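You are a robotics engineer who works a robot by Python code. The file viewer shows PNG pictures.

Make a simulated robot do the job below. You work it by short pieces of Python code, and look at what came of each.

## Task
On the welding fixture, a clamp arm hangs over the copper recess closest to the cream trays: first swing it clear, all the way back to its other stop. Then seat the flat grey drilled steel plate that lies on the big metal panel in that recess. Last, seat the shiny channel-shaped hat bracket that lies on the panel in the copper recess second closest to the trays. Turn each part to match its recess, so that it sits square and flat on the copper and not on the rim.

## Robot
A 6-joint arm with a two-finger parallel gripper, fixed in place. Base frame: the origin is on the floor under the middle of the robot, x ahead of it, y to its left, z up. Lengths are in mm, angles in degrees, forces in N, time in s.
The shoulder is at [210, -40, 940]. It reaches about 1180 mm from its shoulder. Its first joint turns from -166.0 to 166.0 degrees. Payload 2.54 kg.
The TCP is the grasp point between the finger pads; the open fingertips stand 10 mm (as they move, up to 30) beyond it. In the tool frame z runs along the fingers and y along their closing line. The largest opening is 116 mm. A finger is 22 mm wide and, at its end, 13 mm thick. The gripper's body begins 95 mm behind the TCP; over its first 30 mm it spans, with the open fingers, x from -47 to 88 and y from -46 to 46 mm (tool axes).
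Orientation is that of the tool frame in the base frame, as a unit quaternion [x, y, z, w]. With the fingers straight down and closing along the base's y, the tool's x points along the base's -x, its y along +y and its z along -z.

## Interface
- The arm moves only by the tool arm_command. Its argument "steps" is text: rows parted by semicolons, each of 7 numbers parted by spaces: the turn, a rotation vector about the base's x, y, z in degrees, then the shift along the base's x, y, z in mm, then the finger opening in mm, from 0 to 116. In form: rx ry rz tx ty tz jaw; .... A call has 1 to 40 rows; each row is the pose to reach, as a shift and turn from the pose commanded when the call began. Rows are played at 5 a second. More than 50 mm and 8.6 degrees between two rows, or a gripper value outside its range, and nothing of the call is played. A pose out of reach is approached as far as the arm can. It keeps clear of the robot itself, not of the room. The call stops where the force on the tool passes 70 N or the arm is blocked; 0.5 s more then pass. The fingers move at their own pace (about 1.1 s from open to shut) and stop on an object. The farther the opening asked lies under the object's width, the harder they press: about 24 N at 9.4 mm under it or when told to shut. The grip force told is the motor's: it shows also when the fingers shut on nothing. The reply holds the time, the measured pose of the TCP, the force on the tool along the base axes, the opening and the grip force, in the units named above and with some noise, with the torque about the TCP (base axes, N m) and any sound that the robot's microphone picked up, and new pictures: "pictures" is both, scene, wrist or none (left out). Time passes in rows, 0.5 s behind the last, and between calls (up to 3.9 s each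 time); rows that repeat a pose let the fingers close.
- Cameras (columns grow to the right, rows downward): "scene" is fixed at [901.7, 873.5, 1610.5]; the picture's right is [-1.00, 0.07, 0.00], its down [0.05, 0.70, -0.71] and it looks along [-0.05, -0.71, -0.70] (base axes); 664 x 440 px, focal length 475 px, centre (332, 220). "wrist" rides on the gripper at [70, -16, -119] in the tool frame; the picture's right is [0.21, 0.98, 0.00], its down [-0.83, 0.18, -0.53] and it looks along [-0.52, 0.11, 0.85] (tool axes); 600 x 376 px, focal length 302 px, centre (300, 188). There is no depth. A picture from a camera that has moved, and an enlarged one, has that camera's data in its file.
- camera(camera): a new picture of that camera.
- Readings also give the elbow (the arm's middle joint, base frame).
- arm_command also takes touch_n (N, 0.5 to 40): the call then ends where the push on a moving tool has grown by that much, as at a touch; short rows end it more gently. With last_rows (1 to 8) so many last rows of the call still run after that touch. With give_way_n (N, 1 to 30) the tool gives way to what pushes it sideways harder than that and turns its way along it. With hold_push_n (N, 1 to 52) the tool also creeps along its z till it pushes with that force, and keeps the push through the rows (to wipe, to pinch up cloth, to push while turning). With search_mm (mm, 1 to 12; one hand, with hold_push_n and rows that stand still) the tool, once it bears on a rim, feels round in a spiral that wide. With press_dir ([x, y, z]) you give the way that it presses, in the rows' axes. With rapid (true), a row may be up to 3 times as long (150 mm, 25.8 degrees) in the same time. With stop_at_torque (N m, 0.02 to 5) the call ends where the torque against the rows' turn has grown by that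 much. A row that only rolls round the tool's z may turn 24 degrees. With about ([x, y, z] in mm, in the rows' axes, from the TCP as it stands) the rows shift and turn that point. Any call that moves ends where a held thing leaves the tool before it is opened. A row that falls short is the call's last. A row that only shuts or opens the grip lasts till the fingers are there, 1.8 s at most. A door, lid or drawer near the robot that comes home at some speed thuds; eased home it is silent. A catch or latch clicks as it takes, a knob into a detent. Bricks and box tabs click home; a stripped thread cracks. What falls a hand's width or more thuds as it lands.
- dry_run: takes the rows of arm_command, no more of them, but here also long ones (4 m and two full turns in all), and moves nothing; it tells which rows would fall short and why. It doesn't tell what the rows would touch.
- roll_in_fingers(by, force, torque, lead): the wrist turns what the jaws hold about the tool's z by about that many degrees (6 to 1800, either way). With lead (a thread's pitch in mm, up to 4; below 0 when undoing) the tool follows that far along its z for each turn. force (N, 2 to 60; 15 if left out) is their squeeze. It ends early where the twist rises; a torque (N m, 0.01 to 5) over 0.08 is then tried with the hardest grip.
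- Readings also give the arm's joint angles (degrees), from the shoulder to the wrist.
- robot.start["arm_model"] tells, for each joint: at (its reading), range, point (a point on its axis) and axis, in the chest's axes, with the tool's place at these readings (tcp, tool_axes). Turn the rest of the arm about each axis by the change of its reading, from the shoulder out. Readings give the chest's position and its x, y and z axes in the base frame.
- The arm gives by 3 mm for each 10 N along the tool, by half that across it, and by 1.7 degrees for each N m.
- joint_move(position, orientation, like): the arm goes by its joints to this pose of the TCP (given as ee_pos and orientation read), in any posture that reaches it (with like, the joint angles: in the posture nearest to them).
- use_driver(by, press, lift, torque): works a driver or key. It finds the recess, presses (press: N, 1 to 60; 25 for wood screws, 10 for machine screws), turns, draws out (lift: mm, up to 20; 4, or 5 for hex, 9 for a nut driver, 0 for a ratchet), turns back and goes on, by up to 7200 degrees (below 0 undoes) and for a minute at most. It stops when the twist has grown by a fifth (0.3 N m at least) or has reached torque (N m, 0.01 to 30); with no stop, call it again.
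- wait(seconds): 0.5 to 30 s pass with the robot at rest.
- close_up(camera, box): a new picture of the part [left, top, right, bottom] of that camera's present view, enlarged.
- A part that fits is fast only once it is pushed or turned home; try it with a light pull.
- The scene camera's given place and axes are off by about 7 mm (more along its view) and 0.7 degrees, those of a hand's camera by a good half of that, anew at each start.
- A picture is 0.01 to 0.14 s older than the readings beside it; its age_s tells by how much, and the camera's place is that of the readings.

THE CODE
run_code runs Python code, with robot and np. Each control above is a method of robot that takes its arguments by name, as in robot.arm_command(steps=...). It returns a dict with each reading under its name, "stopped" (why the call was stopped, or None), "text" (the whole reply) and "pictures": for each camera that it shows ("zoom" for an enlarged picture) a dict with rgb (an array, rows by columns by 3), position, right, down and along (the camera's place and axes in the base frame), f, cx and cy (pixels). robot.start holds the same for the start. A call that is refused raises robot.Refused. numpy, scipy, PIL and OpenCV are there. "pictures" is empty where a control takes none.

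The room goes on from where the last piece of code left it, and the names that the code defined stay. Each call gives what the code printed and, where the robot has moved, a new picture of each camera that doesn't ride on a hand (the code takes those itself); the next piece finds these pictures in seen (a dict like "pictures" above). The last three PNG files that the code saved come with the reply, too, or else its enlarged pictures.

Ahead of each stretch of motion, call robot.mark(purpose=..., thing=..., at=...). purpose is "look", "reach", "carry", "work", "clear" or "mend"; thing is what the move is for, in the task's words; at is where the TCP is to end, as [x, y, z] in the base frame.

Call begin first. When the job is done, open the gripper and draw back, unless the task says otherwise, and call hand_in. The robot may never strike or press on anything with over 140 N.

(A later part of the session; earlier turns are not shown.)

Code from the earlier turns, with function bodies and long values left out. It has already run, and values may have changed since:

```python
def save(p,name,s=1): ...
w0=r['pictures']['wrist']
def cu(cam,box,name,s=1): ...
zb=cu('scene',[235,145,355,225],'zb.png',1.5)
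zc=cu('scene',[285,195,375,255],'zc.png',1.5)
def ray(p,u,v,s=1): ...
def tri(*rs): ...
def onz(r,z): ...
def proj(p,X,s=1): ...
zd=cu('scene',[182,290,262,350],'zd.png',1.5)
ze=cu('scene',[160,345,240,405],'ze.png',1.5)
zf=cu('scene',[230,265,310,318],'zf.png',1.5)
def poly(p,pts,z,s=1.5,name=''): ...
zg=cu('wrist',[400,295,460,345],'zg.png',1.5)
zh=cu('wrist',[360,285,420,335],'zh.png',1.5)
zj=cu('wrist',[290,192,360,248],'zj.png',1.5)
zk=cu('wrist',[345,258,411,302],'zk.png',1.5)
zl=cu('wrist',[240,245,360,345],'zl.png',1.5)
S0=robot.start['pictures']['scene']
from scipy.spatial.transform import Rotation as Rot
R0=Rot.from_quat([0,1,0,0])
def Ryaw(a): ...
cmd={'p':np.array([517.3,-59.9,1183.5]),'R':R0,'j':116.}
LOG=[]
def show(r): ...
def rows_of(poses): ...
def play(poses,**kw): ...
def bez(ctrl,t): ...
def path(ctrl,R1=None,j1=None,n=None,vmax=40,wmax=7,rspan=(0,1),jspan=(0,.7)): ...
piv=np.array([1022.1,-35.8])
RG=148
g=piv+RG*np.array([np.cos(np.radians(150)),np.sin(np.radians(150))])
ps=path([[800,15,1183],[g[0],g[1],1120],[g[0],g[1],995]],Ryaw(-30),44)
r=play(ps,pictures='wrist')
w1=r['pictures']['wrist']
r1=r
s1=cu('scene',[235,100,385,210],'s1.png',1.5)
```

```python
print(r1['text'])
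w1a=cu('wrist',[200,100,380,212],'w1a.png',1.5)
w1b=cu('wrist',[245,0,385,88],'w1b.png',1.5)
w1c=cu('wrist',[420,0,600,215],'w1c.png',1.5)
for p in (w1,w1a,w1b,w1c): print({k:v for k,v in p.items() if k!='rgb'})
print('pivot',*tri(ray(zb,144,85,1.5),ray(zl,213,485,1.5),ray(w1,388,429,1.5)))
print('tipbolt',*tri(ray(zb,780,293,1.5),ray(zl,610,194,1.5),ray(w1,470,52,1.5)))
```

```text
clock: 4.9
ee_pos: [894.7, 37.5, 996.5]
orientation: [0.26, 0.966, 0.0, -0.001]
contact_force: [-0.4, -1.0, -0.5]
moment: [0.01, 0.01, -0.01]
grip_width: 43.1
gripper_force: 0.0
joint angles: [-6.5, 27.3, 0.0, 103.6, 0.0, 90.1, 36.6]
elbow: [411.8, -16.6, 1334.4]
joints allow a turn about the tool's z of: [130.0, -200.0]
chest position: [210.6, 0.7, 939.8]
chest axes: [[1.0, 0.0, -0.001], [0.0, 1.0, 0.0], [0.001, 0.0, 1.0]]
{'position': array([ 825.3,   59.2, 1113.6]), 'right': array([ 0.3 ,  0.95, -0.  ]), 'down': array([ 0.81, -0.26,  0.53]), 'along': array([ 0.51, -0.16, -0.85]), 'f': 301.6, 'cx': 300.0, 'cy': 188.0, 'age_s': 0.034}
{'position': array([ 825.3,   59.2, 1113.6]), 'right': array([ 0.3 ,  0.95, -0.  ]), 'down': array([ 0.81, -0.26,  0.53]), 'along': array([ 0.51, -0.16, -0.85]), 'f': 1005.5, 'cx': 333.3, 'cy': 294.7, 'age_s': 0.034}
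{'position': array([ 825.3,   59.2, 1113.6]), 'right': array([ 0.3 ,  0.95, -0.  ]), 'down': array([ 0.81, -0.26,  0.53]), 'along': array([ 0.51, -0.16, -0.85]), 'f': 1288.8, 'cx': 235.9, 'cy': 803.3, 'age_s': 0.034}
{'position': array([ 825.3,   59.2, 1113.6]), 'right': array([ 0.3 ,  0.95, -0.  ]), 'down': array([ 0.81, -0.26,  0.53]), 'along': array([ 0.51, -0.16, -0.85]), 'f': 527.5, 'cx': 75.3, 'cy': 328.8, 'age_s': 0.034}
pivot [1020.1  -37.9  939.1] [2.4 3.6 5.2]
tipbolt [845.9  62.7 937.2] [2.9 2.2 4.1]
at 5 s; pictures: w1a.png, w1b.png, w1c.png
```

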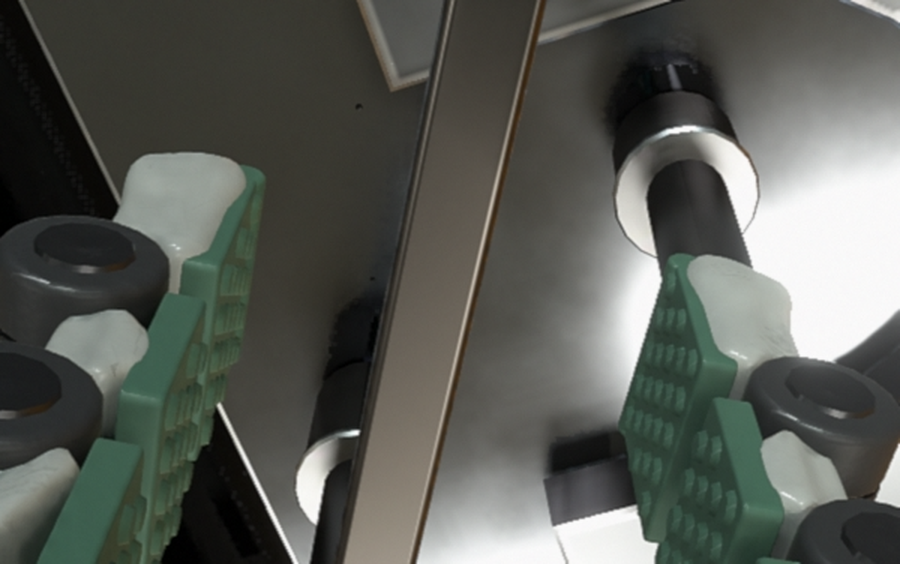

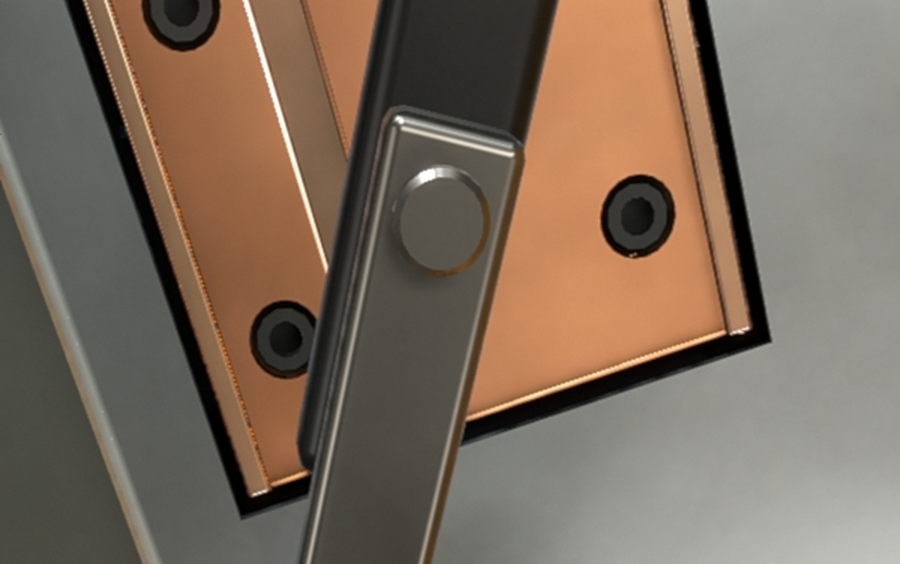

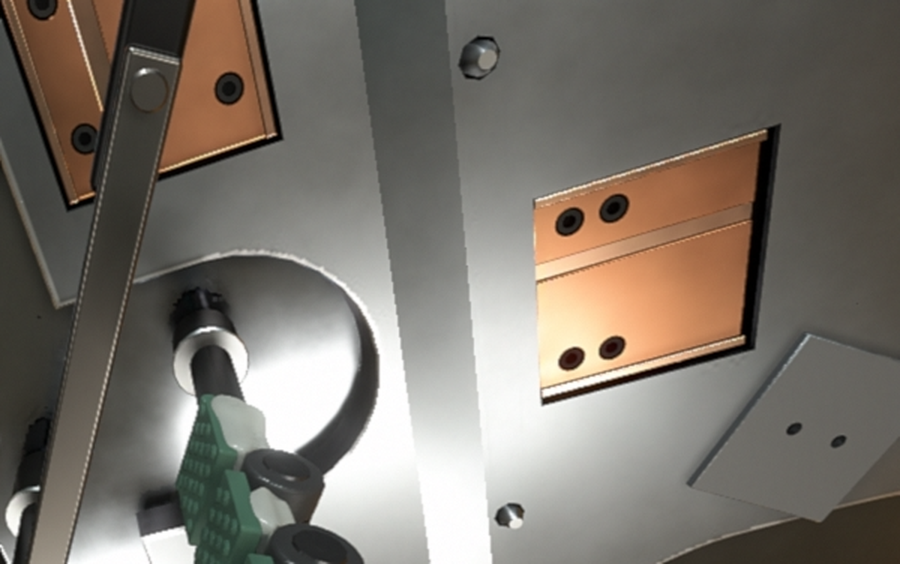

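```python
r=robot.camera(camera='wrist'); print(r['text'], r.keys())
np.set_printoptions(precision=4)
print({k:v for k,v in r['pictures']['wrist'].items() if k!='rgb'})
np.set_printoptions(precision=2)
from scipy.optimize import least_squares
OBS=[]
def add(p,cam,s,**kw):
    for k,(u,v) in kw.items(): OBS.append((k,p,cam,(u+.5)/s-.5,(v+.5)/s-.5))
add(zb,'s',1.5,piv=(144,85),tipb=(780,293),piv2=(322,454))
add(zl,'w',1.5,piv=(213,485),tipb=(610,194),piv2=(503,305))
add(w1,'w',1.5,piv=(388,429))
add(zc,'s',1.5,A1=(267,261),A2=(681,242),A3=(719,528),A4=(282,549),As1=(372,324),As2=(584,314),As3=(386,511),As4=(605,502))
add(zj,'w',1.5,A1=(192,450),A2=(286,116),A3=(695,189),A4=(573,513),As1=(280,366),As2=(331,196),As3=(532,408),As4=(591,242))
add(w1b,'w',1.5,A1=(240,519),A4=(772,342),As1=(286,339),As3=(637,215),tipb=(442,222))
add(zf,'s',1.5,B1=(207,122),B2=(741,95),B3=(745,508),B4=(179,540),Bs1=(297,213),Bs2=(293,290),Bs3=(653,195),Bs4=(652,272))
add(zk,'w',1.5,B1=(155,432),B3=(757,176),B4=(578,493),Bs1=(253,364),Bs2=(335,377),Bs3=(357,150),Bs4=(442,163))
add(w1c,'w',1.5,B1=(541,405),B2=(534,199),B3=(780,124),B4=(754,349),Bs1=(571,358),Bs2=(612,347),Bs3=(569,221),Bs4=(614,208),Ph1=(794,429),Ph2=(838.5,441))
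add(zd,'s',1.5,Ph1=(494.5,279),Ph2=(410,377),P1=(414,100),P2=(750,271),P3=(500,577),P4=(153,391))
add(zh,'w',1.5,Ph1=(433,275),Ph2=(493,321),P1=(238,300),P2=(510,148),P3=(690,293),P4=(419,434))
add(ze,'s',1.5,H1=(601,66),H2=(773,270),H3=(340,598),H4=(171,376))
add(zg,'w',1.5,H1=(334,302),H2=(551,241),H3=(629,423),H4=(421,478))
add(s1,'s',1.5,F1=(520,353)); add(w1a,'w',1.5,F1=(265,171))
def camM(p): return np.array([p['right'],p['down'],p['along']]).T
def corr(p,x):
    M=Rot.from_matrix(camM(p)).as_matrix(); q=dict(p)
    q['position']=np.array(p['position'])+M@x[:3]; M2=M@Rot.from_rotvec(x[3:6],degrees=True).as_matrix()
    q['right'],q['down'],q['along']=M2.T; return q
CAL={'s':np.zeros(6),'w':np.zeros(6)}; PT={}
EXTRA=[]
def ba(verbose=True):
    names=sorted({o[0] for o in OBS}); names=[n for n in names if sum(o[0]==n for o in OBS)>1]
    obs=[o for o in OBS if o[0] in names]
    X0=[tri(*[ray(o[1],o[3],o[4]) for o in obs if o[0]==n])[0] for n in names]
    views=sorted({tuple(o[1]['position']) for o in obs if o[2]=='w'}); nv=len(views)
    pics={id(o[1]):(o[1],o[2]) for o in obs}
    def res(x,det=False):
        c={'s':x[:6],'w':x[6:12]}; V=x[12:12+6*nv].reshape(-1,6); X=dict(zip(names,x[12+6*nv:].reshape(-1,3)))
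        q={k:corr(p,c[cam]+(V[views.index(tuple(p['position']))] if cam=='w' else 0)) for k,(p,cam) in pics.items()}
        out=[]
        for n,p,cam,u,v in obs: out+=list((proj(q[id(p)],X[n])-[u+.5,v+.5])/0.8)
        if det: return np.array(out).reshape(-1,2)*.8
        out+=list(x[:3]/[5,5,9])+list(x[3:6]/.5)+list(x[6:9]/[2.5,2.5,4.5])+list(x[9:12]/.3)+list((V/[.4,.4,.4,.06,.06,.06]).ravel())
        for f in EXTRA: out+=list(f(c,X))
        return np.array(out)
    s=least_squares(res,np.r_[np.zeros(12+6*nv),np.ravel(X0)],loss='soft_l1',f_scale=2)
    CAL['s']=s.x[:6];CAL['w']=s.x[6:12]; PT.update(zip(names,s.x[12+6*nv:].reshape(-1,3)))
    sd=np.sqrt(np.diag(np.linalg.inv(s.jac.T@s.jac)))
    print('cal',CAL,'sd',sd[:12]); print('views',s.x[12:12+6*nv].reshape(-1,6)); e=res(s.x,True); print('rms',np.sqrt((e**2).mean()),[(o[0],o[2],np.round(r,1).tolist()) for o,r in zip(obs,e) if np.abs(r).max()>1.5])
    if verbose:
        for n,d in zip(names,sd[12+6*nv:].reshape(-1,3)): print(n,PT[n],d)
ba()
# wrist camera in tool frame
Mt=R0.as_matrix().T@camM(w0); ct=np.array([70,-16,-119.])
def toolcam(p,c=None):
    q=dict(p); q['position']=ct; q['right'],q['down'],q['along']=Mt.T; return corr(q,CAL['w'] if c is None else c)
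for c in (np.zeros(6),CAL['w']):
  for uv in [(265,171),(670,257)]:
    o,d=ray(toolcam(w1a,c),*uv,1.5); print(o+d*(11-o[0])/d[0])
```

```text
taken dict_keys(['stopped', 'text', 'taken', 'pictures'])
{'position': array([ 825.3,   59.2, 1113.6]), 'right': array([ 0.3042,  0.9526, -0.0023]), 'down': array([ 0.8068, -0.2563,  0.5323]), 'along': array([ 0.5064, -0.1639, -0.8466]), 'f': 301.6, 'cx': 300.0, 'cy': 188.0, 'age_s': 0.034}
cal {'s': array([ 0.35,  0.65,  6.09,  0.26,  0.48, -0.47]), 'w': array([ 1.68, -0.8 , -3.56,  0.35, -0.02,  0.15])} sd [3.71 3.9  5.28 0.21 0.15 0.16 2.24 2.13 3.61 0.11 0.14 0.19]
views [[-0.04 -0.14  0.07  0.02 -0.    0.03]
 [ 0.08  0.12 -0.1  -0.01  0.   -0.02]]
rms 0.31616018333990176 [('piv', 'w', [0.2, 2.5])]
A1 [886.17  21.46 785.72] [2.15 2.43 3.67]
A2 [792.57  21.5  786.23] [2.17 2.49 3.67]
A3 [792.79 110.19 786.19] [2.27 2.7  3.57]
A4 [886.41 110.19 785.78] [2.27 2.64 3.59]
As1 [863.37  36.89 779.5 ] [2.17 2.48 3.66]
As2 [815.54  36.8  779.59] [2.19 2.52 3.66]
As3 [863.27  94.71 779.66] [2.25 2.62 3.6 ]
As4 [815.77  94.76 779.42] [2.26 2.65 3.59]
B1 [1029.09  197.23  793.37] [2.47 2.81 3.57]
B2 [935.61 197.54 793.91] [2.41 2.84 3.55]
B3 [935.78 285.78 793.75] [2.56 3.04 3.52]
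B4 [1028.86  285.87  793.47] [2.62 3.03 3.56]
Bs1 [1013.29  213.43  786.89] [2.49 2.86 3.56]
Bs2 [1013.21  230.46  787.16] [2.52 2.9  3.56]
Bs3 [951.43 213.49 787.07] [2.45 2.87 3.54]
Bs4 [951.52 230.51 787.09] [2.48 2.91 3.54]
F1 [871.86  20.25 968.25] [1.99 2.26 3.59]
H1 [1084.94  391.71  813.26] [2.86 3.29 3.6 ]
H2 [1052.79  431.32  813.33] [2.91 3.39 3.61]
H3 [1115.3   482.46  812.81] [3.09 3.53 3.68]
H4 [1147.82  443.07  812.46] [3.06 3.43 3.67]
P1 [1091.46  261.55  797.62] [2.65 2.98 3.59]
P2 [1026.33  304.03  797.43] [2.65 3.08 3.56]
P3 [1066.25  365.17  797.48] [2.81 3.23 3.6 ]
P4 [1131.81  322.6   797.07] [2.81 3.14 3.62]
Ph1 [1072.66  303.14  797.9 ] [2.69 3.08 3.58]
Ph2 [1085.86  323.3   797.88] [2.75 3.13 3.58]
piv [1012.36  -36.14  942.22] [2.   2.16 3.65]
piv2 [965.27  60.39 886.69] [2.13 2.41 3.58]
tipb [839.89  63.69 940.27] [2.09 2.39 3.52]
[ 11.   -26.07  17.56]
[11.   14.26 16.66]
[ 11.   -25.82  24.19]
[11.   17.06 22.98]
at 5 s; pictures: none, as the robot has not moved
```

```python
s1f=cu('scene',[280,135,330,175],'s1f.png',1.5)
w1f=cu('wrist',[215,120,295,185],'w1f.png',1.5)
w1g=cu('wrist',[300,140,380,205],'w1g.png',1.5)
```

```text
at 5 s; pictures: s1f.png, w1f.png, w1g.png
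```

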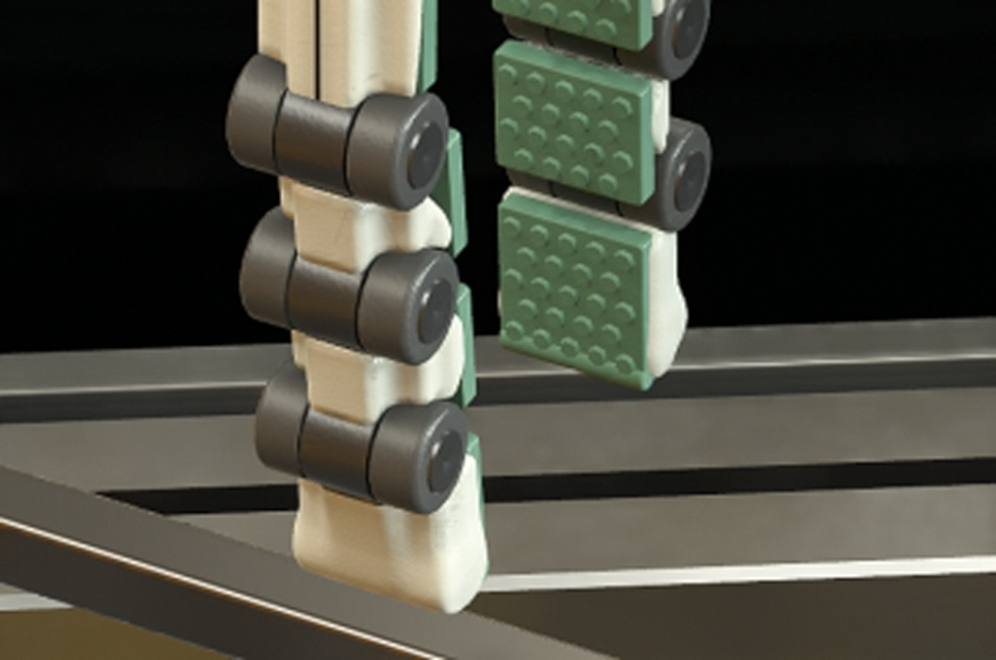

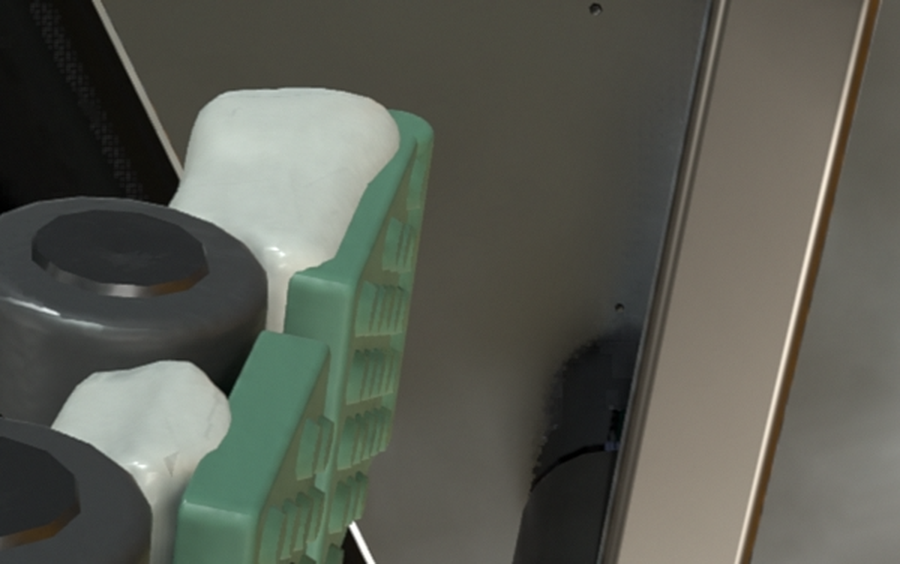

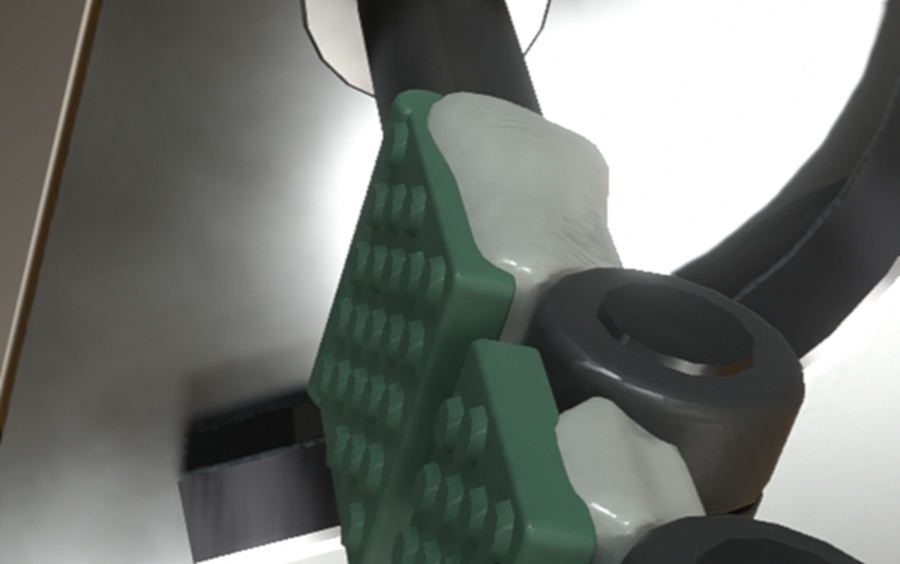

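```python
OBS[:]=[o for o in OBS if o[0]!='F1']
add(s1f,'s',1.5,F1=(642,391),Ga=(689,177),Gb=(449,457),Gc=(688,26),Gd=(440,305),F3=(642,238))
add(w1f,'w',1.5,F1=(430,115),Ga=(120,248),F3=(354,284)); add(w1g,'w',1.5,Gb=(679,323))
add(w1,'w',1.5,Gc=(297,265),Gd=(569,311))
def toolpose(p):
    R=Rot.from_matrix(camM(p)@Mt.T).as_matrix(); return np.array(p['position'])-R@ct,R
T1=toolpose(w1)
def intool(X,T): return T[1].T@(np.array(X)-T[0])
def e1(c,X):
    a,b,cc,d=[intool(X[k],T1) for k in ('Ga','Gb','Gc','Gd')]; f=intool(X['F1'],T1); f3=intool(X['F3'],T1)
    return [(a[1]+b[1])/.8,(a[0]-b[0])/.5,(a[2]-b[2])/.5,(cc[1]+d[1])/.8,(f[0]-11)/1.,(f3[0]-11)/1.]
EXTRA[:]=[e1]
ba()
for k in ('Ga','Gb','Gc','Gd','F1','F3'): print(k,intool(PT[k],T1))
print(intool(PT['piv'],T1),intool(PT['tipb'],T1))
print(intool(onz(ray(corr(s1f,CAL['s']),499,345,1.5),PT['F1'][2]),T1))
```

```text
cal {'s': array([-0.36,  2.94,  0.03,  0.19,  0.43, -0.33]), 'w': array([ 6.03, -0.59, -3.37,  0.27, -0.09,  0.22])} sd [2.72 3.69 3.3  0.19 0.14 0.13 0.65 1.82 2.99 0.1  0.12 0.17]
views [[-0.06 -0.07  0.07  0.01 -0.02  0.03]
 [ 0.16  0.06 -0.09 -0.    0.02 -0.02]]
rms 0.3493085529939211 [('piv', 'w', [0.0, 2.4])]
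A1 [888.27  25.17 784.43] [0.78 0.77 3.47]
A2 [794.31  25.39 784.78] [0.86 0.86 3.45]
A3 [794.63 114.38 784.82] [0.89 0.91 3.38]
A4 [888.61 114.2  784.56] [0.84 0.8  3.4 ]
As1 [865.41  40.69 778.15] [0.8  0.8  3.45]
As2 [817.4   40.7  778.17] [0.85 0.86 3.44]
As3 [865.38  98.71 778.36] [0.84 0.81 3.41]
As4 [817.69  98.86 778.05] [0.88 0.89 3.4 ]
B1 [1031.88  201.27  792.45] [0.96 0.88 3.41]
B2 [938.04 201.75 792.85] [0.93 0.9  3.39]
B3 [938.32 290.25 792.7 ] [1.07 1.   3.36]
B4 [1031.75  290.19  792.56] [1.09 0.99 3.4 ]
Bs1 [1016.05  217.56  785.92] [0.98 0.9  3.41]
Bs2 [1015.99  234.64  786.19] [1.   0.92 3.4 ]
Bs3 [953.96 217.72 786.01] [0.96 0.9  3.38]
Bs4 [954.07 234.79 786.03] [0.99 0.92 3.38]
F1 [873.19  24.18 968.24] [0.61 0.45 3.39]
F3 [872.55  23.79 992.93] [0.61 0.45 3.38]
Ga [865.92  14.5  996.  ] [0.62 0.46 3.38]
Gb [899.86  73.43 996.1 ] [0.64 0.49 3.35]
Gc [ 865.85   13.02 1019.04] [0.63 0.59 3.4 ]
Gd [ 899.97   74.13 1020.33] [0.65 0.55 3.35]
H1 [1088.17  396.27  812.51] [1.28 1.16 3.44]
H2 [1055.93  436.06  812.54] [1.34 1.21 3.44]
H3 [1118.8   487.28  812.08] [1.46 1.31 3.5 ]
H4 [1151.39  447.7   811.78] [1.42 1.27 3.5 ]
P1 [1094.57  265.68  796.82] [1.09 0.99 3.44]
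P2 [1029.23  308.41  796.54] [1.12 1.02 3.41]
P3 [1069.4   369.68  796.64] [1.24 1.12 3.44]
P4 [1135.18  326.87  796.32] [1.22 1.09 3.46]
Ph1 [1075.74  307.44  797.07] [1.14 1.03 3.42]
Ph2 [1089.02  327.64  797.06] [1.18 1.07 3.43]
piv [1014.46  -32.79  941.82] [0.71 0.72 3.49]
piv2 [967.43  64.1  886.02] [0.75 0.74 3.42]
tipb [841.69  67.71 939.61] [0.69 0.52 3.36]
Ga [ 12.23 -33.86  -1.44]
Gb [12.44 34.15 -1.78]
Gc [ 11.58 -35.25 -24.48]
Gd [ 12.74  34.73 -26.01]
F1 [ 10.75 -21.73  26.28]
F3 [ 11.15 -22.48   1.6 ]
[-140.08   -0.02   52.36] [59.79  0.22 54.92]
[-11.51 -22.3   26.24]
at 5 s; pictures: none, as the robot has not moved
```

```python
piv=PT['piv'][:2].copy()
pg=np.array([cmd['p'][0],cmd['p'][1],946.])
robot.mark(purpose='reach',thing='clamp arm',at=pg.tolist())
ps=path([pg],j1=32,n=5,jspan=(0,1)); ps+=[(pg,cmd['R'],4)]
r=play(ps)
def arc(a0,a1,n,base):
    p0,Rb=base; out=[]
    for a in np.linspace(a0,a1,n+1)[1:]:
        Rz=Rot.from_euler('z',a,degrees=True); c=np.r_[piv,p0[2]]
        out.append((c+Rz.apply(p0-c),Rz*Rb,cmd['j']))
    return out
base=(cmd['p'].copy(),cmd['R'])
w2=robot.camera(camera='wrist')['pictures']['wrist']; save(w2,'w2.png',1.5)
s2=cu('scene',[245,135,345,205],'s2.png',1.5)
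```

```text
t 7.5 pos [893.5, 38.1, 948.1] ypr [-30.02   0.25   0.05] F [0.3, 3.5, -0.7] M [0.03, 0.06, 0.0] w 12.0 gf 20.3 q [-6.5, 29.1, 0.0, 110.1, 0.1, 90.1, 36.5] stop None
at 8 s; pictures: scene, w2.png, s2.png
```

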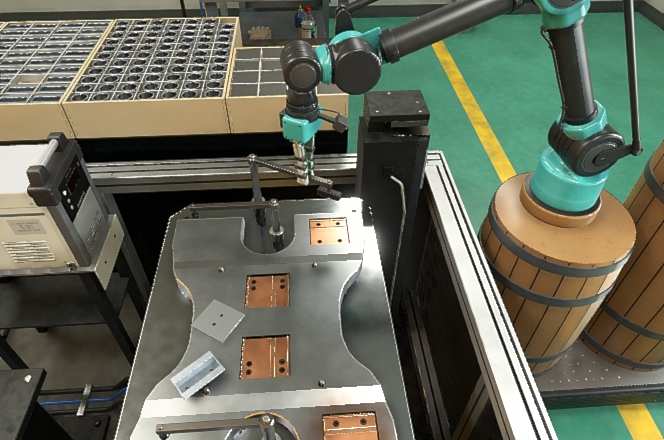

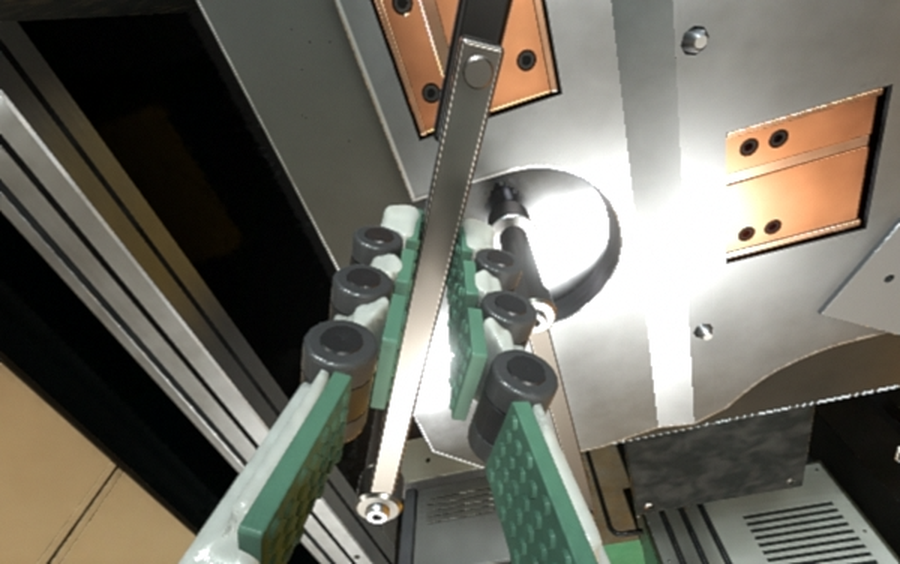

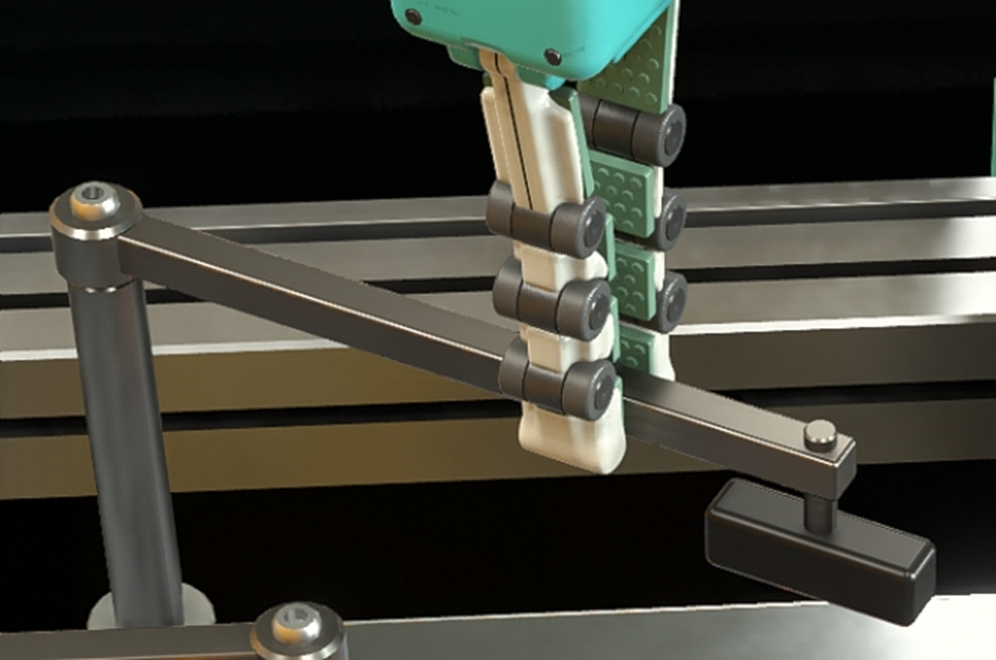

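```python
ps=arc(0,4,4,base)+arc(4,130,36,base)
print(robot.dry_run(steps=rows_of(ps))['text'])
robot.mark(purpose='work',thing='clamp arm',at=arc(0,90,1,base)[0][0].tolist())
r=play(ps,touch_n=10,pictures='wrist'); w3=r['pictures']['wrist']; save(w3,'w3.png',1.5)
```

```text
every row is in reach
clock: 8.8
ee_pos: [893.4, 37.9, 948.0]
orientation: [0.255, 0.967, 0.004, 0.001]
contact_force: [0.8, 1.7, -0.3]
moment: [0.05, -0.01, -0.38]
grip_width: 12.0
gripper_force: 20.0
joint angles: [-6.3, 28.9, 0.0, 110.2, 0.5, 89.7, 35.8]
elbow: [421.8, -14.7, 1328.0]
joints allow a turn about the tool's z of: [130.0, -200.0]
chest position: [210.6, 0.8, 939.8]
chest axes: [[1.0, -0.0001, -0.001], [0.0001, 1.0, -0.0001], [0.001, 0.0001, 1.0]]
stopped in row 4: the force on the tool changed by as much as was asked; the commanded pose now lies on the row's line, as far along as the tool got
t 8.8 pos [893.4, 37.9, 948.0] ypr [-29.55   0.01   0.47] F [0.8, 1.7, -0.3] M [0.05, -0.01, -0.38] w 12.0 gf 20.0 q [-6.3, 28.9, 0.0, 110.2, 0.5, 89.7, 35.8] stop stopped in row 4: the force on the tool changed by as much as was asked; the commanded pose now lies on the row's line, as far along as the tool got
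at 9 s; pictures: scene, w3.png
```

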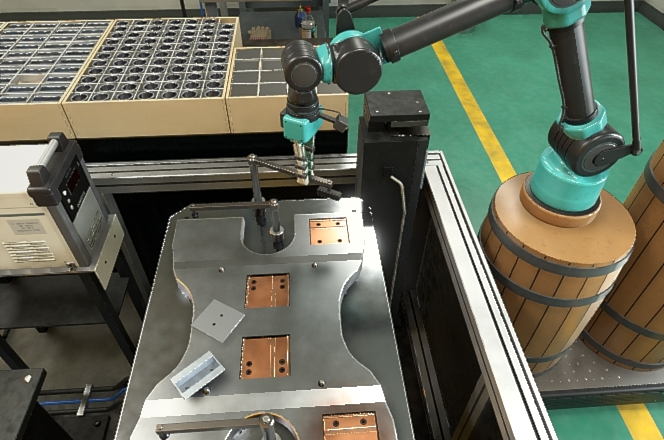

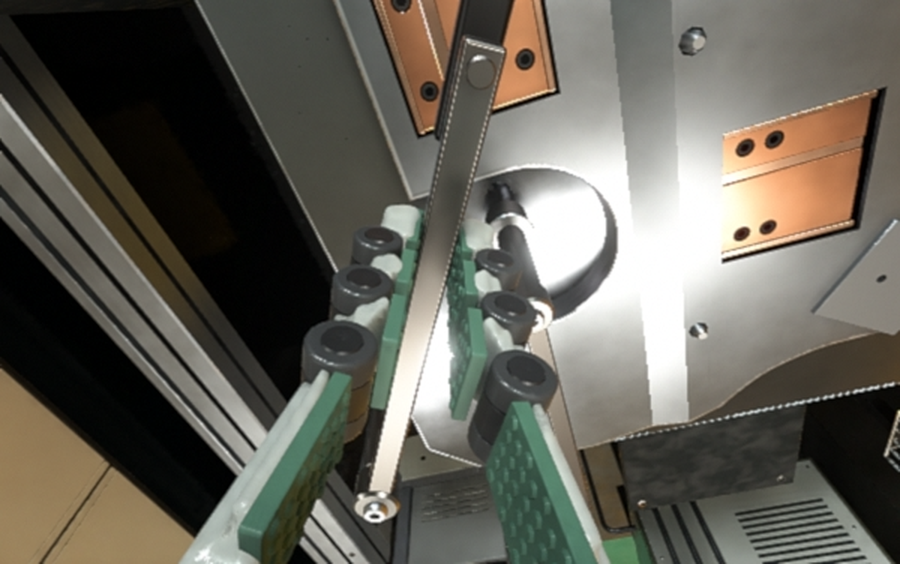

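```python
cmd['p']=arc(0,0.3,1,base)[0][0]; cmd['R']=arc(0,0.8,1,base)[0][1]
ps=arc(0,-4,4,base)+arc(-4,-126,36,base)
print(robot.dry_run(steps=rows_of(ps))['text'])
robot.mark(purpose='work',thing='clamp arm',at=arc(0,-90,1,base)[0][0].tolist())
r=play(ps,touch_n=12,pictures='wrist'); w3=r['pictures']['wrist']; save(w3,'w3.png',1.5)
```

```text
would fall short: row 33, 34, 35, 36, 37, 38, 39, 40 (row 33: the arm is stretched; short by 4.0 mm and 2.0 degrees; no clear posture reaches the last pose from here; it does with the tool turned by [12.0, -27.0, 0.0] degrees about the base axes)
t 19.3 pos [1105.1, 74.8, 946.9] ypr [-130.2     0.32    0.4 ] F [-1.2, 3.9, 1.0] M [0.1, 0.09, -0.41] w 12.0 gf 19.3 q [-7.3, 69.6, 0.0, 75.5, 0.0, 89.5, 137.6] stop None
at 19 s; pictures: scene, w3.png
```

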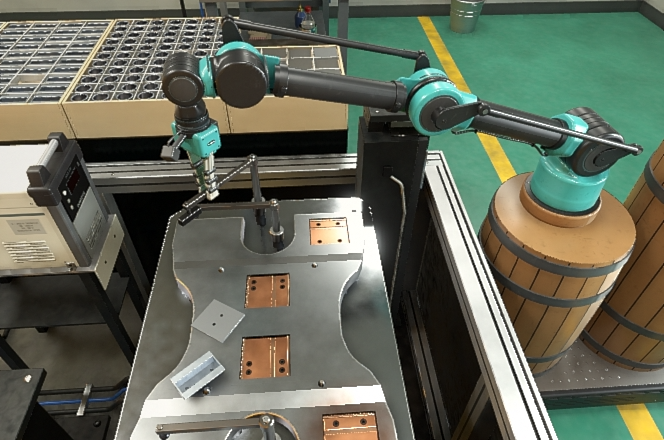

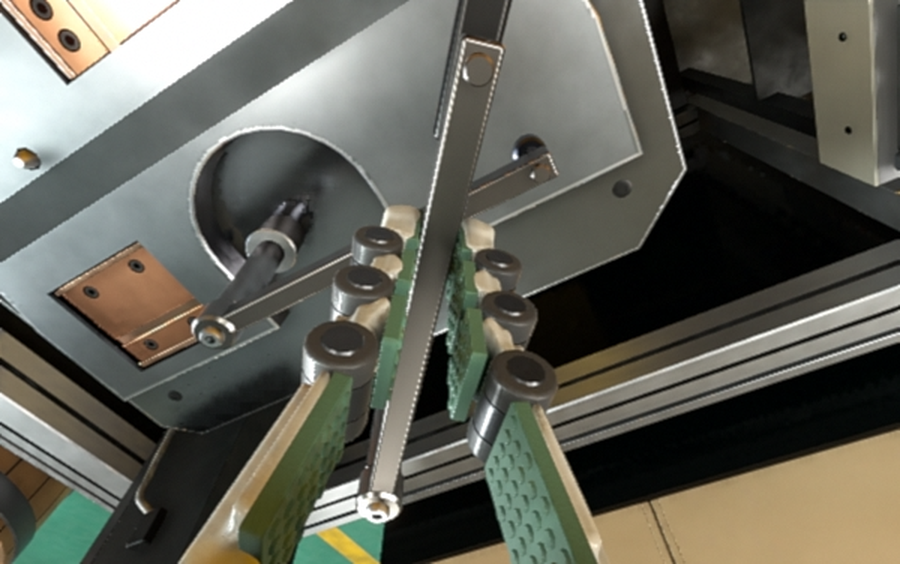

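```python
print(LOG[-1]['text'])
w3a=cu('wrist',[20,150,180,255],'w3a.png',1.5)
w3b=cu('wrist',[0,0,112,70],'w3b.png',1.5)
w3c=cu('wrist',[200,300,310,370],'w3c.png',1.5)
print(toolpose(w3), toolpose(w2))
```

```text
clock: 19.3
ee_pos: [1105.1, 74.8, 946.9]
orientation: [0.907, 0.421, 0.004, 0.002]
contact_force: [-1.2, 3.9, 1.0]
moment: [0.1, 0.09, -0.41]
grip_width: 12.0
gripper_force: 19.3
joint angles: [-7.3, 69.6, 0.0, 75.5, 0.0, 89.5, 137.6]
elbow: [623.2, 11.0, 1096.6]
out of reach, approached as far as the arm can: row 33 (row 33: the arm is stretched; short by 5.0 mm and 2.0 degrees)
joints allow a turn about the tool's z of: [30.0, -310.0]
chest position: [211.4, -0.5, 939.1]
chest axes: [[1.0, 0.0001, -0.0011], [-0.0001, 1.0, -0.0004], [0.0011, 0.0004, 1.0]]
(array([1105.88,   73.66,  945.79]), array([[ 0.65,  0.76,  0.01],
       [ 0.76, -0.65,  0.  ],
       [ 0.  ,  0.  , -1.  ]])) (array([892.04,  37.49, 946.12]), array([[-0.87,  0.5 , -0.  ],
       [ 0.5 ,  0.87,  0.  ],
       [ 0.  , -0.  , -1.  ]]))
at 19 s; pictures: w3a.png, w3b.png, w3c.png
```

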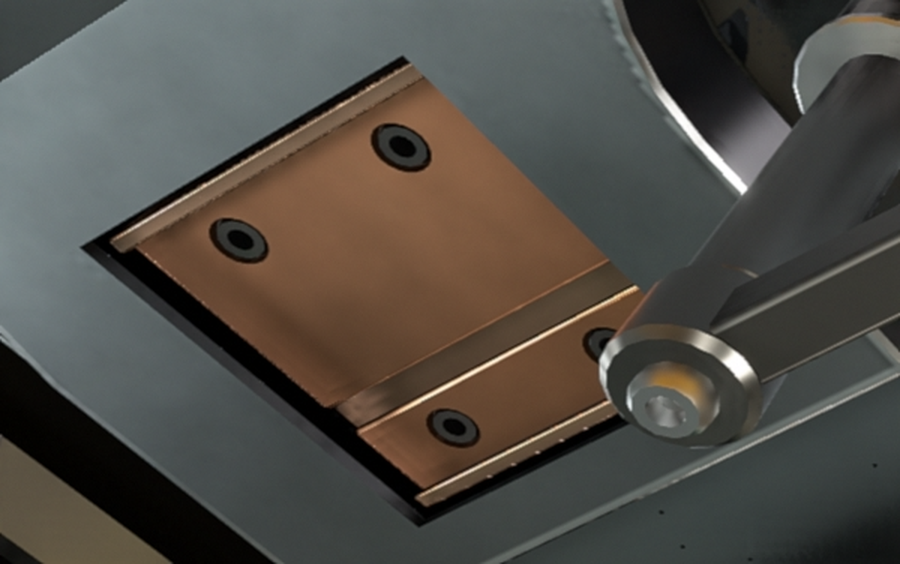

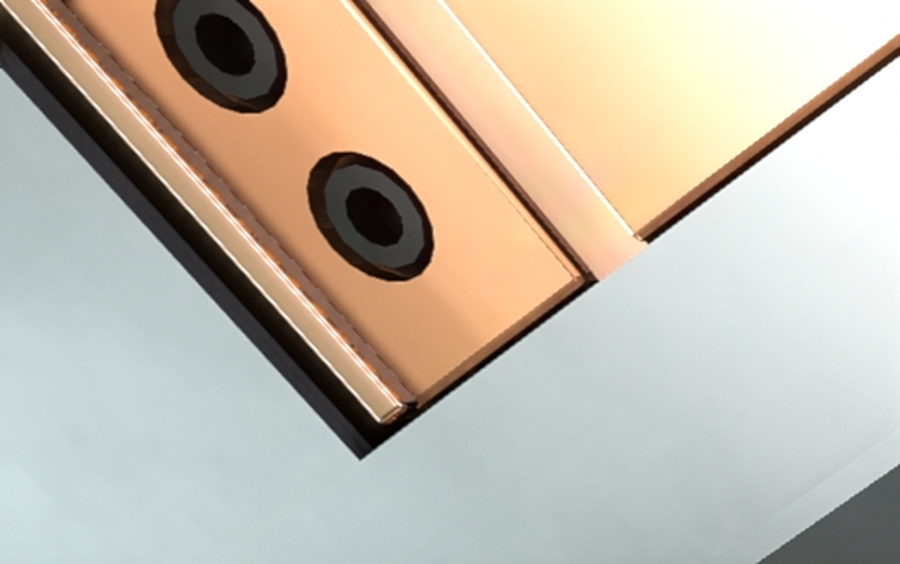

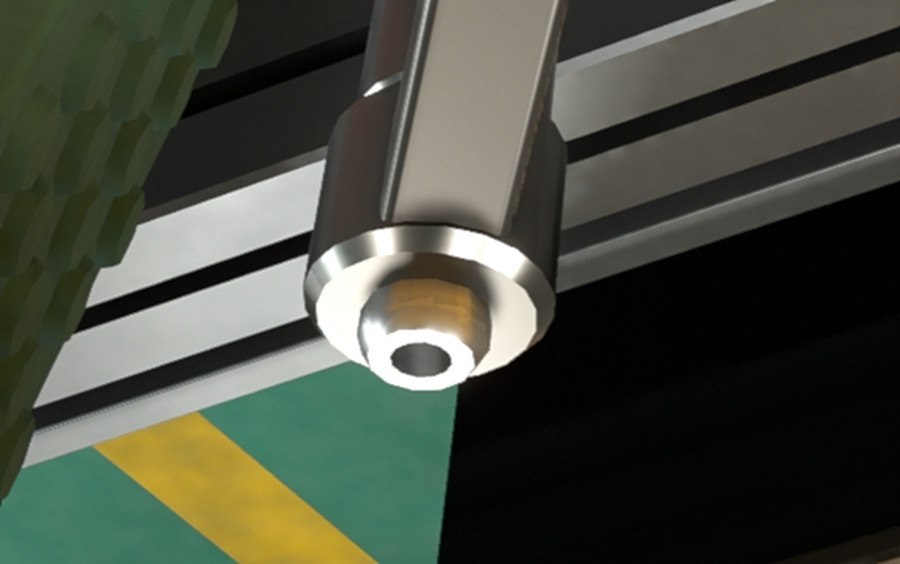

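```python
add(w3a,'w',1.5,A4=(403,55),A3=(79,247),A2=(419,526),As3=(402,147),As4=(239,240),As2=(453,428),piv2=(666,410))
add(w3b,'w',1.5,B2=(360,461),Bs3=(374,216),Bs4=(225,45))
add(w3c,'w',1.5,piv=(421,359))
add(w2,'w',1.5,As1=(431,93),As3=(526,60),A1=(420,139),A4=(562,94),Bs1=(746,233),Bs2=(773,227),Bs3=(749,147),Bs4=(779,138),B3=(893,85),B4=(866,227),B1=(727,262),piv=(377,516),Ph1=(889,278))
OBS[:]=[o for o in OBS if not (o[0]=='piv' and o[1] is w1)]
import inspect
VS=np.array([.7,.7,.7,.1,.1,.1])
def ba(verbose=True):
    names=sorted({o[0] for o in OBS}); names=[n for n in names if sum(o[0]==n for o in OBS)>1]
    obs=[o for o in OBS if o[0] in names]
    X0=[tri(*[ray(o[1],o[3],o[4]) for o in obs if o[0]==n])[0] for n in names]
    views=list(dict.fromkeys(tuple(o[1]['position']) for o in obs if o[2]=='w')); nv=len(views)
    pics={id(o[1]):(o[1],o[2]) for o in obs}
    def res(x,det=False):
        c={'s':x[:6],'w':x[6:12]}; V=x[12:12+6*nv].reshape(-1,6); X=dict(zip(names,x[12+6*nv:].reshape(-1,3)))
        c['V']=dict(zip(views,V))
        q={k:corr(p,c[cam]+(V[views.index(tuple(p['position']))] if cam=='w' else 0)) for k,(p,cam) in pics.items()}
        out=[]
        for n,p,cam,u,v in obs: out+=list((proj(q[id(p)],X[n])-[u+.5,v+.5])/0.8)
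        if det: return np.array(out).reshape(-1,2)*.8
        out+=list(x[:3]/[5,5,9])+list(x[3:6]/.5)+list(x[6:9]/[3,3,4.5])+list(x[9:12]/.3)+list((V/VS).ravel())
        for f in EXTRA: out+=list(f(c,X))
        return np.array(out)
    s=least_squares(res,np.r_[np.zeros(12+6*nv),np.ravel(X0)],loss='soft_l1',f_scale=2)
    CAL['s']=s.x[:6];CAL['w']=s.x[6:12]; CAL['V']=dict(zip(views,s.x[12:12+6*nv].reshape(-1,6))); PT.update(zip(names,s.x[12+6*nv:].reshape(-1,3)))
    sd=np.sqrt(np.diag(np.linalg.inv(s.jac.T@s.jac)))
    print('cal',CAL['s'],CAL['w'],'sd',sd[:12]); print('views',s.x[12:12+6*nv].reshape(-1,6)); e=res(s.x,True); print('rms',np.sqrt((e**2).mean()),[(o[0],o[2],np.round(r,1).tolist()) for o,r in zip(obs,e) if np.abs(r).max()>1.5])
    if verbose:
        for n,d in zip(names,sd[12+6*nv:].reshape(-1,3)): print(n,PT[n],d)
def truetool(p,c=None):
    c=CAL if c is None else c
    return toolpose(corr(p,c['V'].get(tuple(p['position']),np.zeros(6))))
def e1(c,X):
    T1=truetool(w1,c)
    a,b,cc,d=[intool(X[k],T1) for k in ('Ga','Gb','Gc','Gd')]; f=intool(X['F1'],T1); f3=intool(X['F3'],T1)
    return [(a[1]+b[1])/.5,(a[0]-b[0])/.5,(a[2]-b[2])/.5,(cc[1]+d[1])/.8,(f[0]-11)/1.,(f3[0]-11)/1.]
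EXTRA[:]=[e1]
ba()
for k in ('Ga','Gb','F1','F3'): print(k,intool(PT[k],truetool(w1)))
cmd['p']=truetool(w3)[0]; cmd['R']=Rot.from_matrix(truetool(w3)[1])
def tilted(yaw,p,t,az=None):
    az=np.arctan2(p[1]+40,p[0]-210) if az is None else np.radians(az)
    ax=np.array([np.sin(az),-np.cos(az),0])
    return Rot.from_rotvec(ax*t,degrees=True)*Ryaw(yaw)
def dry(p,R): return robot.dry_run(steps=rows_of([(np.array(p,float),R,50)]))['text']
print(tilted(0,[1000,-40],10).apply([0,0,1]))
for t in (0,2,4,6,8): print('plate',t,dry([1082,317,813],tilted(-33,[1082,317],t)))
for t in (0,15,20,25,30): print('hat',t,dry([1103-18*np.sin(np.radians(t)),442,820],tilted(39,[1103,442],t,39)))
```

```text
cal [-0.66  2.36  0.83  0.16  0.44 -0.3 ] [ 6.09 -0.59 -2.81  0.25 -0.1   0.26] sd [2.26 3.18 3.4  0.13 0.12 0.1  0.33 1.88 3.04 0.08 0.09 0.11]
views [[-0.11 -0.14  0.02  0.03 -0.01  0.03]
 [-0.15  0.   -0.09  0.02  0.06 -0.03]
 [-0.27 -0.02 -0.19  0.01 -0.04  0.05]
 [ 0.1   0.22  0.25 -0.03 -0.03 -0.02]]
rms 0.3439442487036069 []
A1 [888.41  25.1  784.29] [0.6  0.62 3.62]
A2 [794.62  25.37 784.44] [0.65 0.66 3.59]
A3 [794.88 114.29 784.72] [0.66 0.73 3.57]
A4 [888.75 113.98 784.6 ] [0.6  0.69 3.57]
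As1 [865.61  40.59 778.01] [0.6  0.64 3.61]
As2 [817.55  40.68 778.12] [0.63 0.66 3.59]
As3 [865.67  98.56 778.04] [0.6  0.68 3.58]
As4 [817.86  98.85 778.08] [0.64 0.71 3.57]
B1 [1032.01  201.01  792.44] [0.71 0.85 3.57]
B2 [938.13 201.19 792.69] [0.66 0.8  3.55]
B3 [938.62 289.97 792.71] [0.77 0.96 3.53]
B4 [1031.96  289.84  792.56] [0.8  0.99 3.56]
Bs1 [1016.23  217.27  785.9 ] [0.71 0.87 3.57]
Bs2 [1016.2   234.34  786.19] [0.73 0.89 3.56]
Bs3 [954.25 217.58 785.96] [0.68 0.83 3.55]
Bs4 [954.29 234.56 786.02] [0.69 0.86 3.55]
F1 [873.28  24.02 968.01] [0.53 0.53 3.52]
F3 [872.62  23.63 992.68] [0.53 0.53 3.51]
Ga [866.    14.35 995.74] [0.54 0.54 3.51]
Gb [899.93  73.15 995.83] [0.52 0.57 3.49]
Gc [ 865.93   12.92 1018.82] [0.56 0.69 3.53]
Gd [ 900.05   73.83 1020.04] [0.53 0.63 3.5 ]
H1 [1088.4   395.82  812.58] [0.98 1.19 3.56]
H2 [1056.2   435.61  812.62] [1.02 1.25 3.56]
H3 [1119.07  486.76  812.18] [1.13 1.37 3.58]
H4 [1151.63  447.19  811.88] [1.1  1.32 3.59]
P1 [1094.73  265.31  796.83] [0.83 0.99 3.58]
P2 [1029.45  308.07  796.57] [0.83 1.02 3.56]
P3 [1069.63  369.27  796.7 ] [0.94 1.14 3.57]
P4 [1135.36  326.44  796.37] [0.94 1.11 3.59]
Ph1 [1075.93  307.06  797.11] [0.86 1.04 3.57]
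Ph2 [1089.23  327.24  797.09] [0.89 1.08 3.57]
piv [1014.52  -33.09  941.86] [0.58 0.6  3.55]
piv2 [967.81  64.07 885.47] [0.57 0.63 3.55]
tipb [841.87  67.5  939.4 ] [0.57 0.56 3.52]
Ga [ 12.04 -33.9   -1.13]
Gb [12.13 33.99 -1.43]
F1 [ 10.53 -21.79  26.56]
F3 [ 10.95 -22.54   1.89]
[ 0.17  0.   -0.98]
plate 0 would fall short: row 1 (row 1: the arm is stretched; short by 36.0 mm and 12.0 degrees; no clear posture reaches the last pose from here; it does with the tool turned by [25.0, -16.0, 0.0] degrees about the base axes)
plate 2 every row is in reach
plate 4 every row is in reach
plate 6 every row is in reach
plate 8 every row is in reach
hat 0 would fall short: row 1 (row 1: the arm is stretched; short by 313.0 mm and 135.0 degrees; no clear posture reaches the last pose from here)
hat 15 would fall short: row 1 (row 1: the arm is stretched; short by 40.0 mm and 16.0 degrees; no clear posture reaches the last pose from here; it does with the tool turned by [19.0, -23.0, 0.0] degrees about the base axes)
hat 20 every row is in reach
hat 25 every row is in reach
hat 30 every row is in reach
at 19 s; pictures: scene
```

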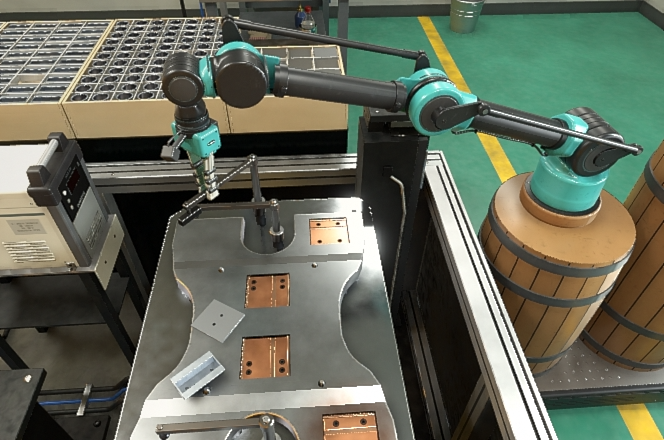

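```python
piv=PT['piv'][:2].copy()
d=cmd['p'][:2]-piv; a0=np.degrees(np.arctan2(d[1],d[0])); print(a0,np.linalg.norm(d))
def cp(a,Rr,j=26,z=945.5): 
    return (np.r_[piv+Rr*np.array([np.cos(np.radians(a)),np.sin(np.radians(a))]),z],Ryaw(max(a-180,-160)),j)
ps=[cp(a0,139.5,26),cp(a0,136),cp(a0-1,128),cp(a0-2,120),cp(a0-4,113),cp(a0-6.5,107),cp(a0-9,103),cp(a0-12,100),cp(a0-15,98)]
ps+=[cp(a,96) for a in np.arange(a0-17.5,-8,-2.2)]
print(len(ps),robot.dry_run(steps=rows_of(ps))['text'])
```

```text
49.59431850929176 140.55345778842067
28 every row is in reach
at 19 s; pictures: scene
```

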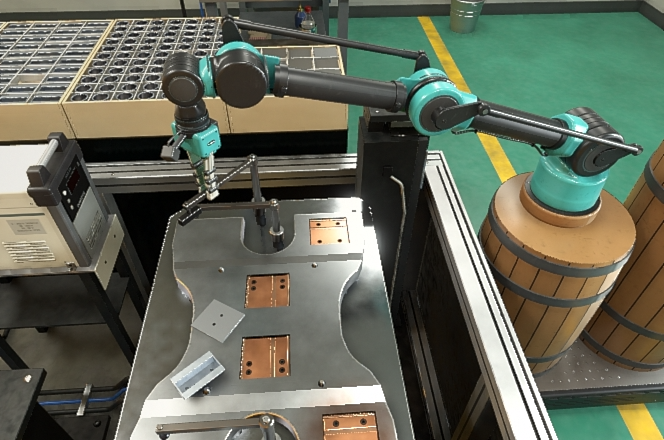

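```python
robot.mark(purpose='work',thing='clamp arm',at=cp(25,96)[0].tolist())
ps[0]=(cmd['p'].copy(),cmd['R'],26)
r=play(ps,touch_n=10,pictures='wrist'); w4=r['pictures']['wrist']; save(w4,'w4.png',1.5)
s4=cu('scene',[150,130,290,230],'s4.png',1.5)
d=np.array(r['ee_pos'][:2])-piv; print(np.degrees(np.arctan2(d[1],d[0])),np.linalg.norm(d))
```

```text
clock: 26.8
ee_pos: [1110.2, -35.6, 946.5]
orientation: [0.984, 0.177, 0.0, -0.001]
contact_force: [-0.7, 4.5, -0.8]
moment: [0.11, 0.01, -0.05]
grip_width: 27.3
gripper_force: 2.2
joint angles: [-0.3, 68.8, 0.0, 76.3, 0.2, 89.9, 159.9]
elbow: [626.6, -35.9, 1100.7]
joints allow a turn about the tool's z of: [10.0, -330.0]
chest position: [211.6, -0.9, 939.0]
chest axes: [[1.0, -0.0001, -0.0013], [0.0001, 1.0, 0.0], [0.0013, 0.0, 1.0]]
stopped in row 28: the force on the tool changed by as much as was asked; the commanded pose now lies on the row's line, as far along as the tool got
t 26.8 pos [1110.2, -35.6, 946.5] ypr [-159.61    0.02   -0.11] F [-0.7, 4.5, -0.8] M [0.11, 0.01, -0.05] w 27.3 gf 2.2 q [-0.3, 68.8, 0.0, 76.3, 0.2, 89.9, 159.9] stop stopped in row 28: the force on the tool changed by as much as was asked; the commanded pose now lies on the row's line, as far along as the tool got
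-1.5053807145386873 95.7081342175296
at 27 s; pictures: scene, w4.png, s4.png
```

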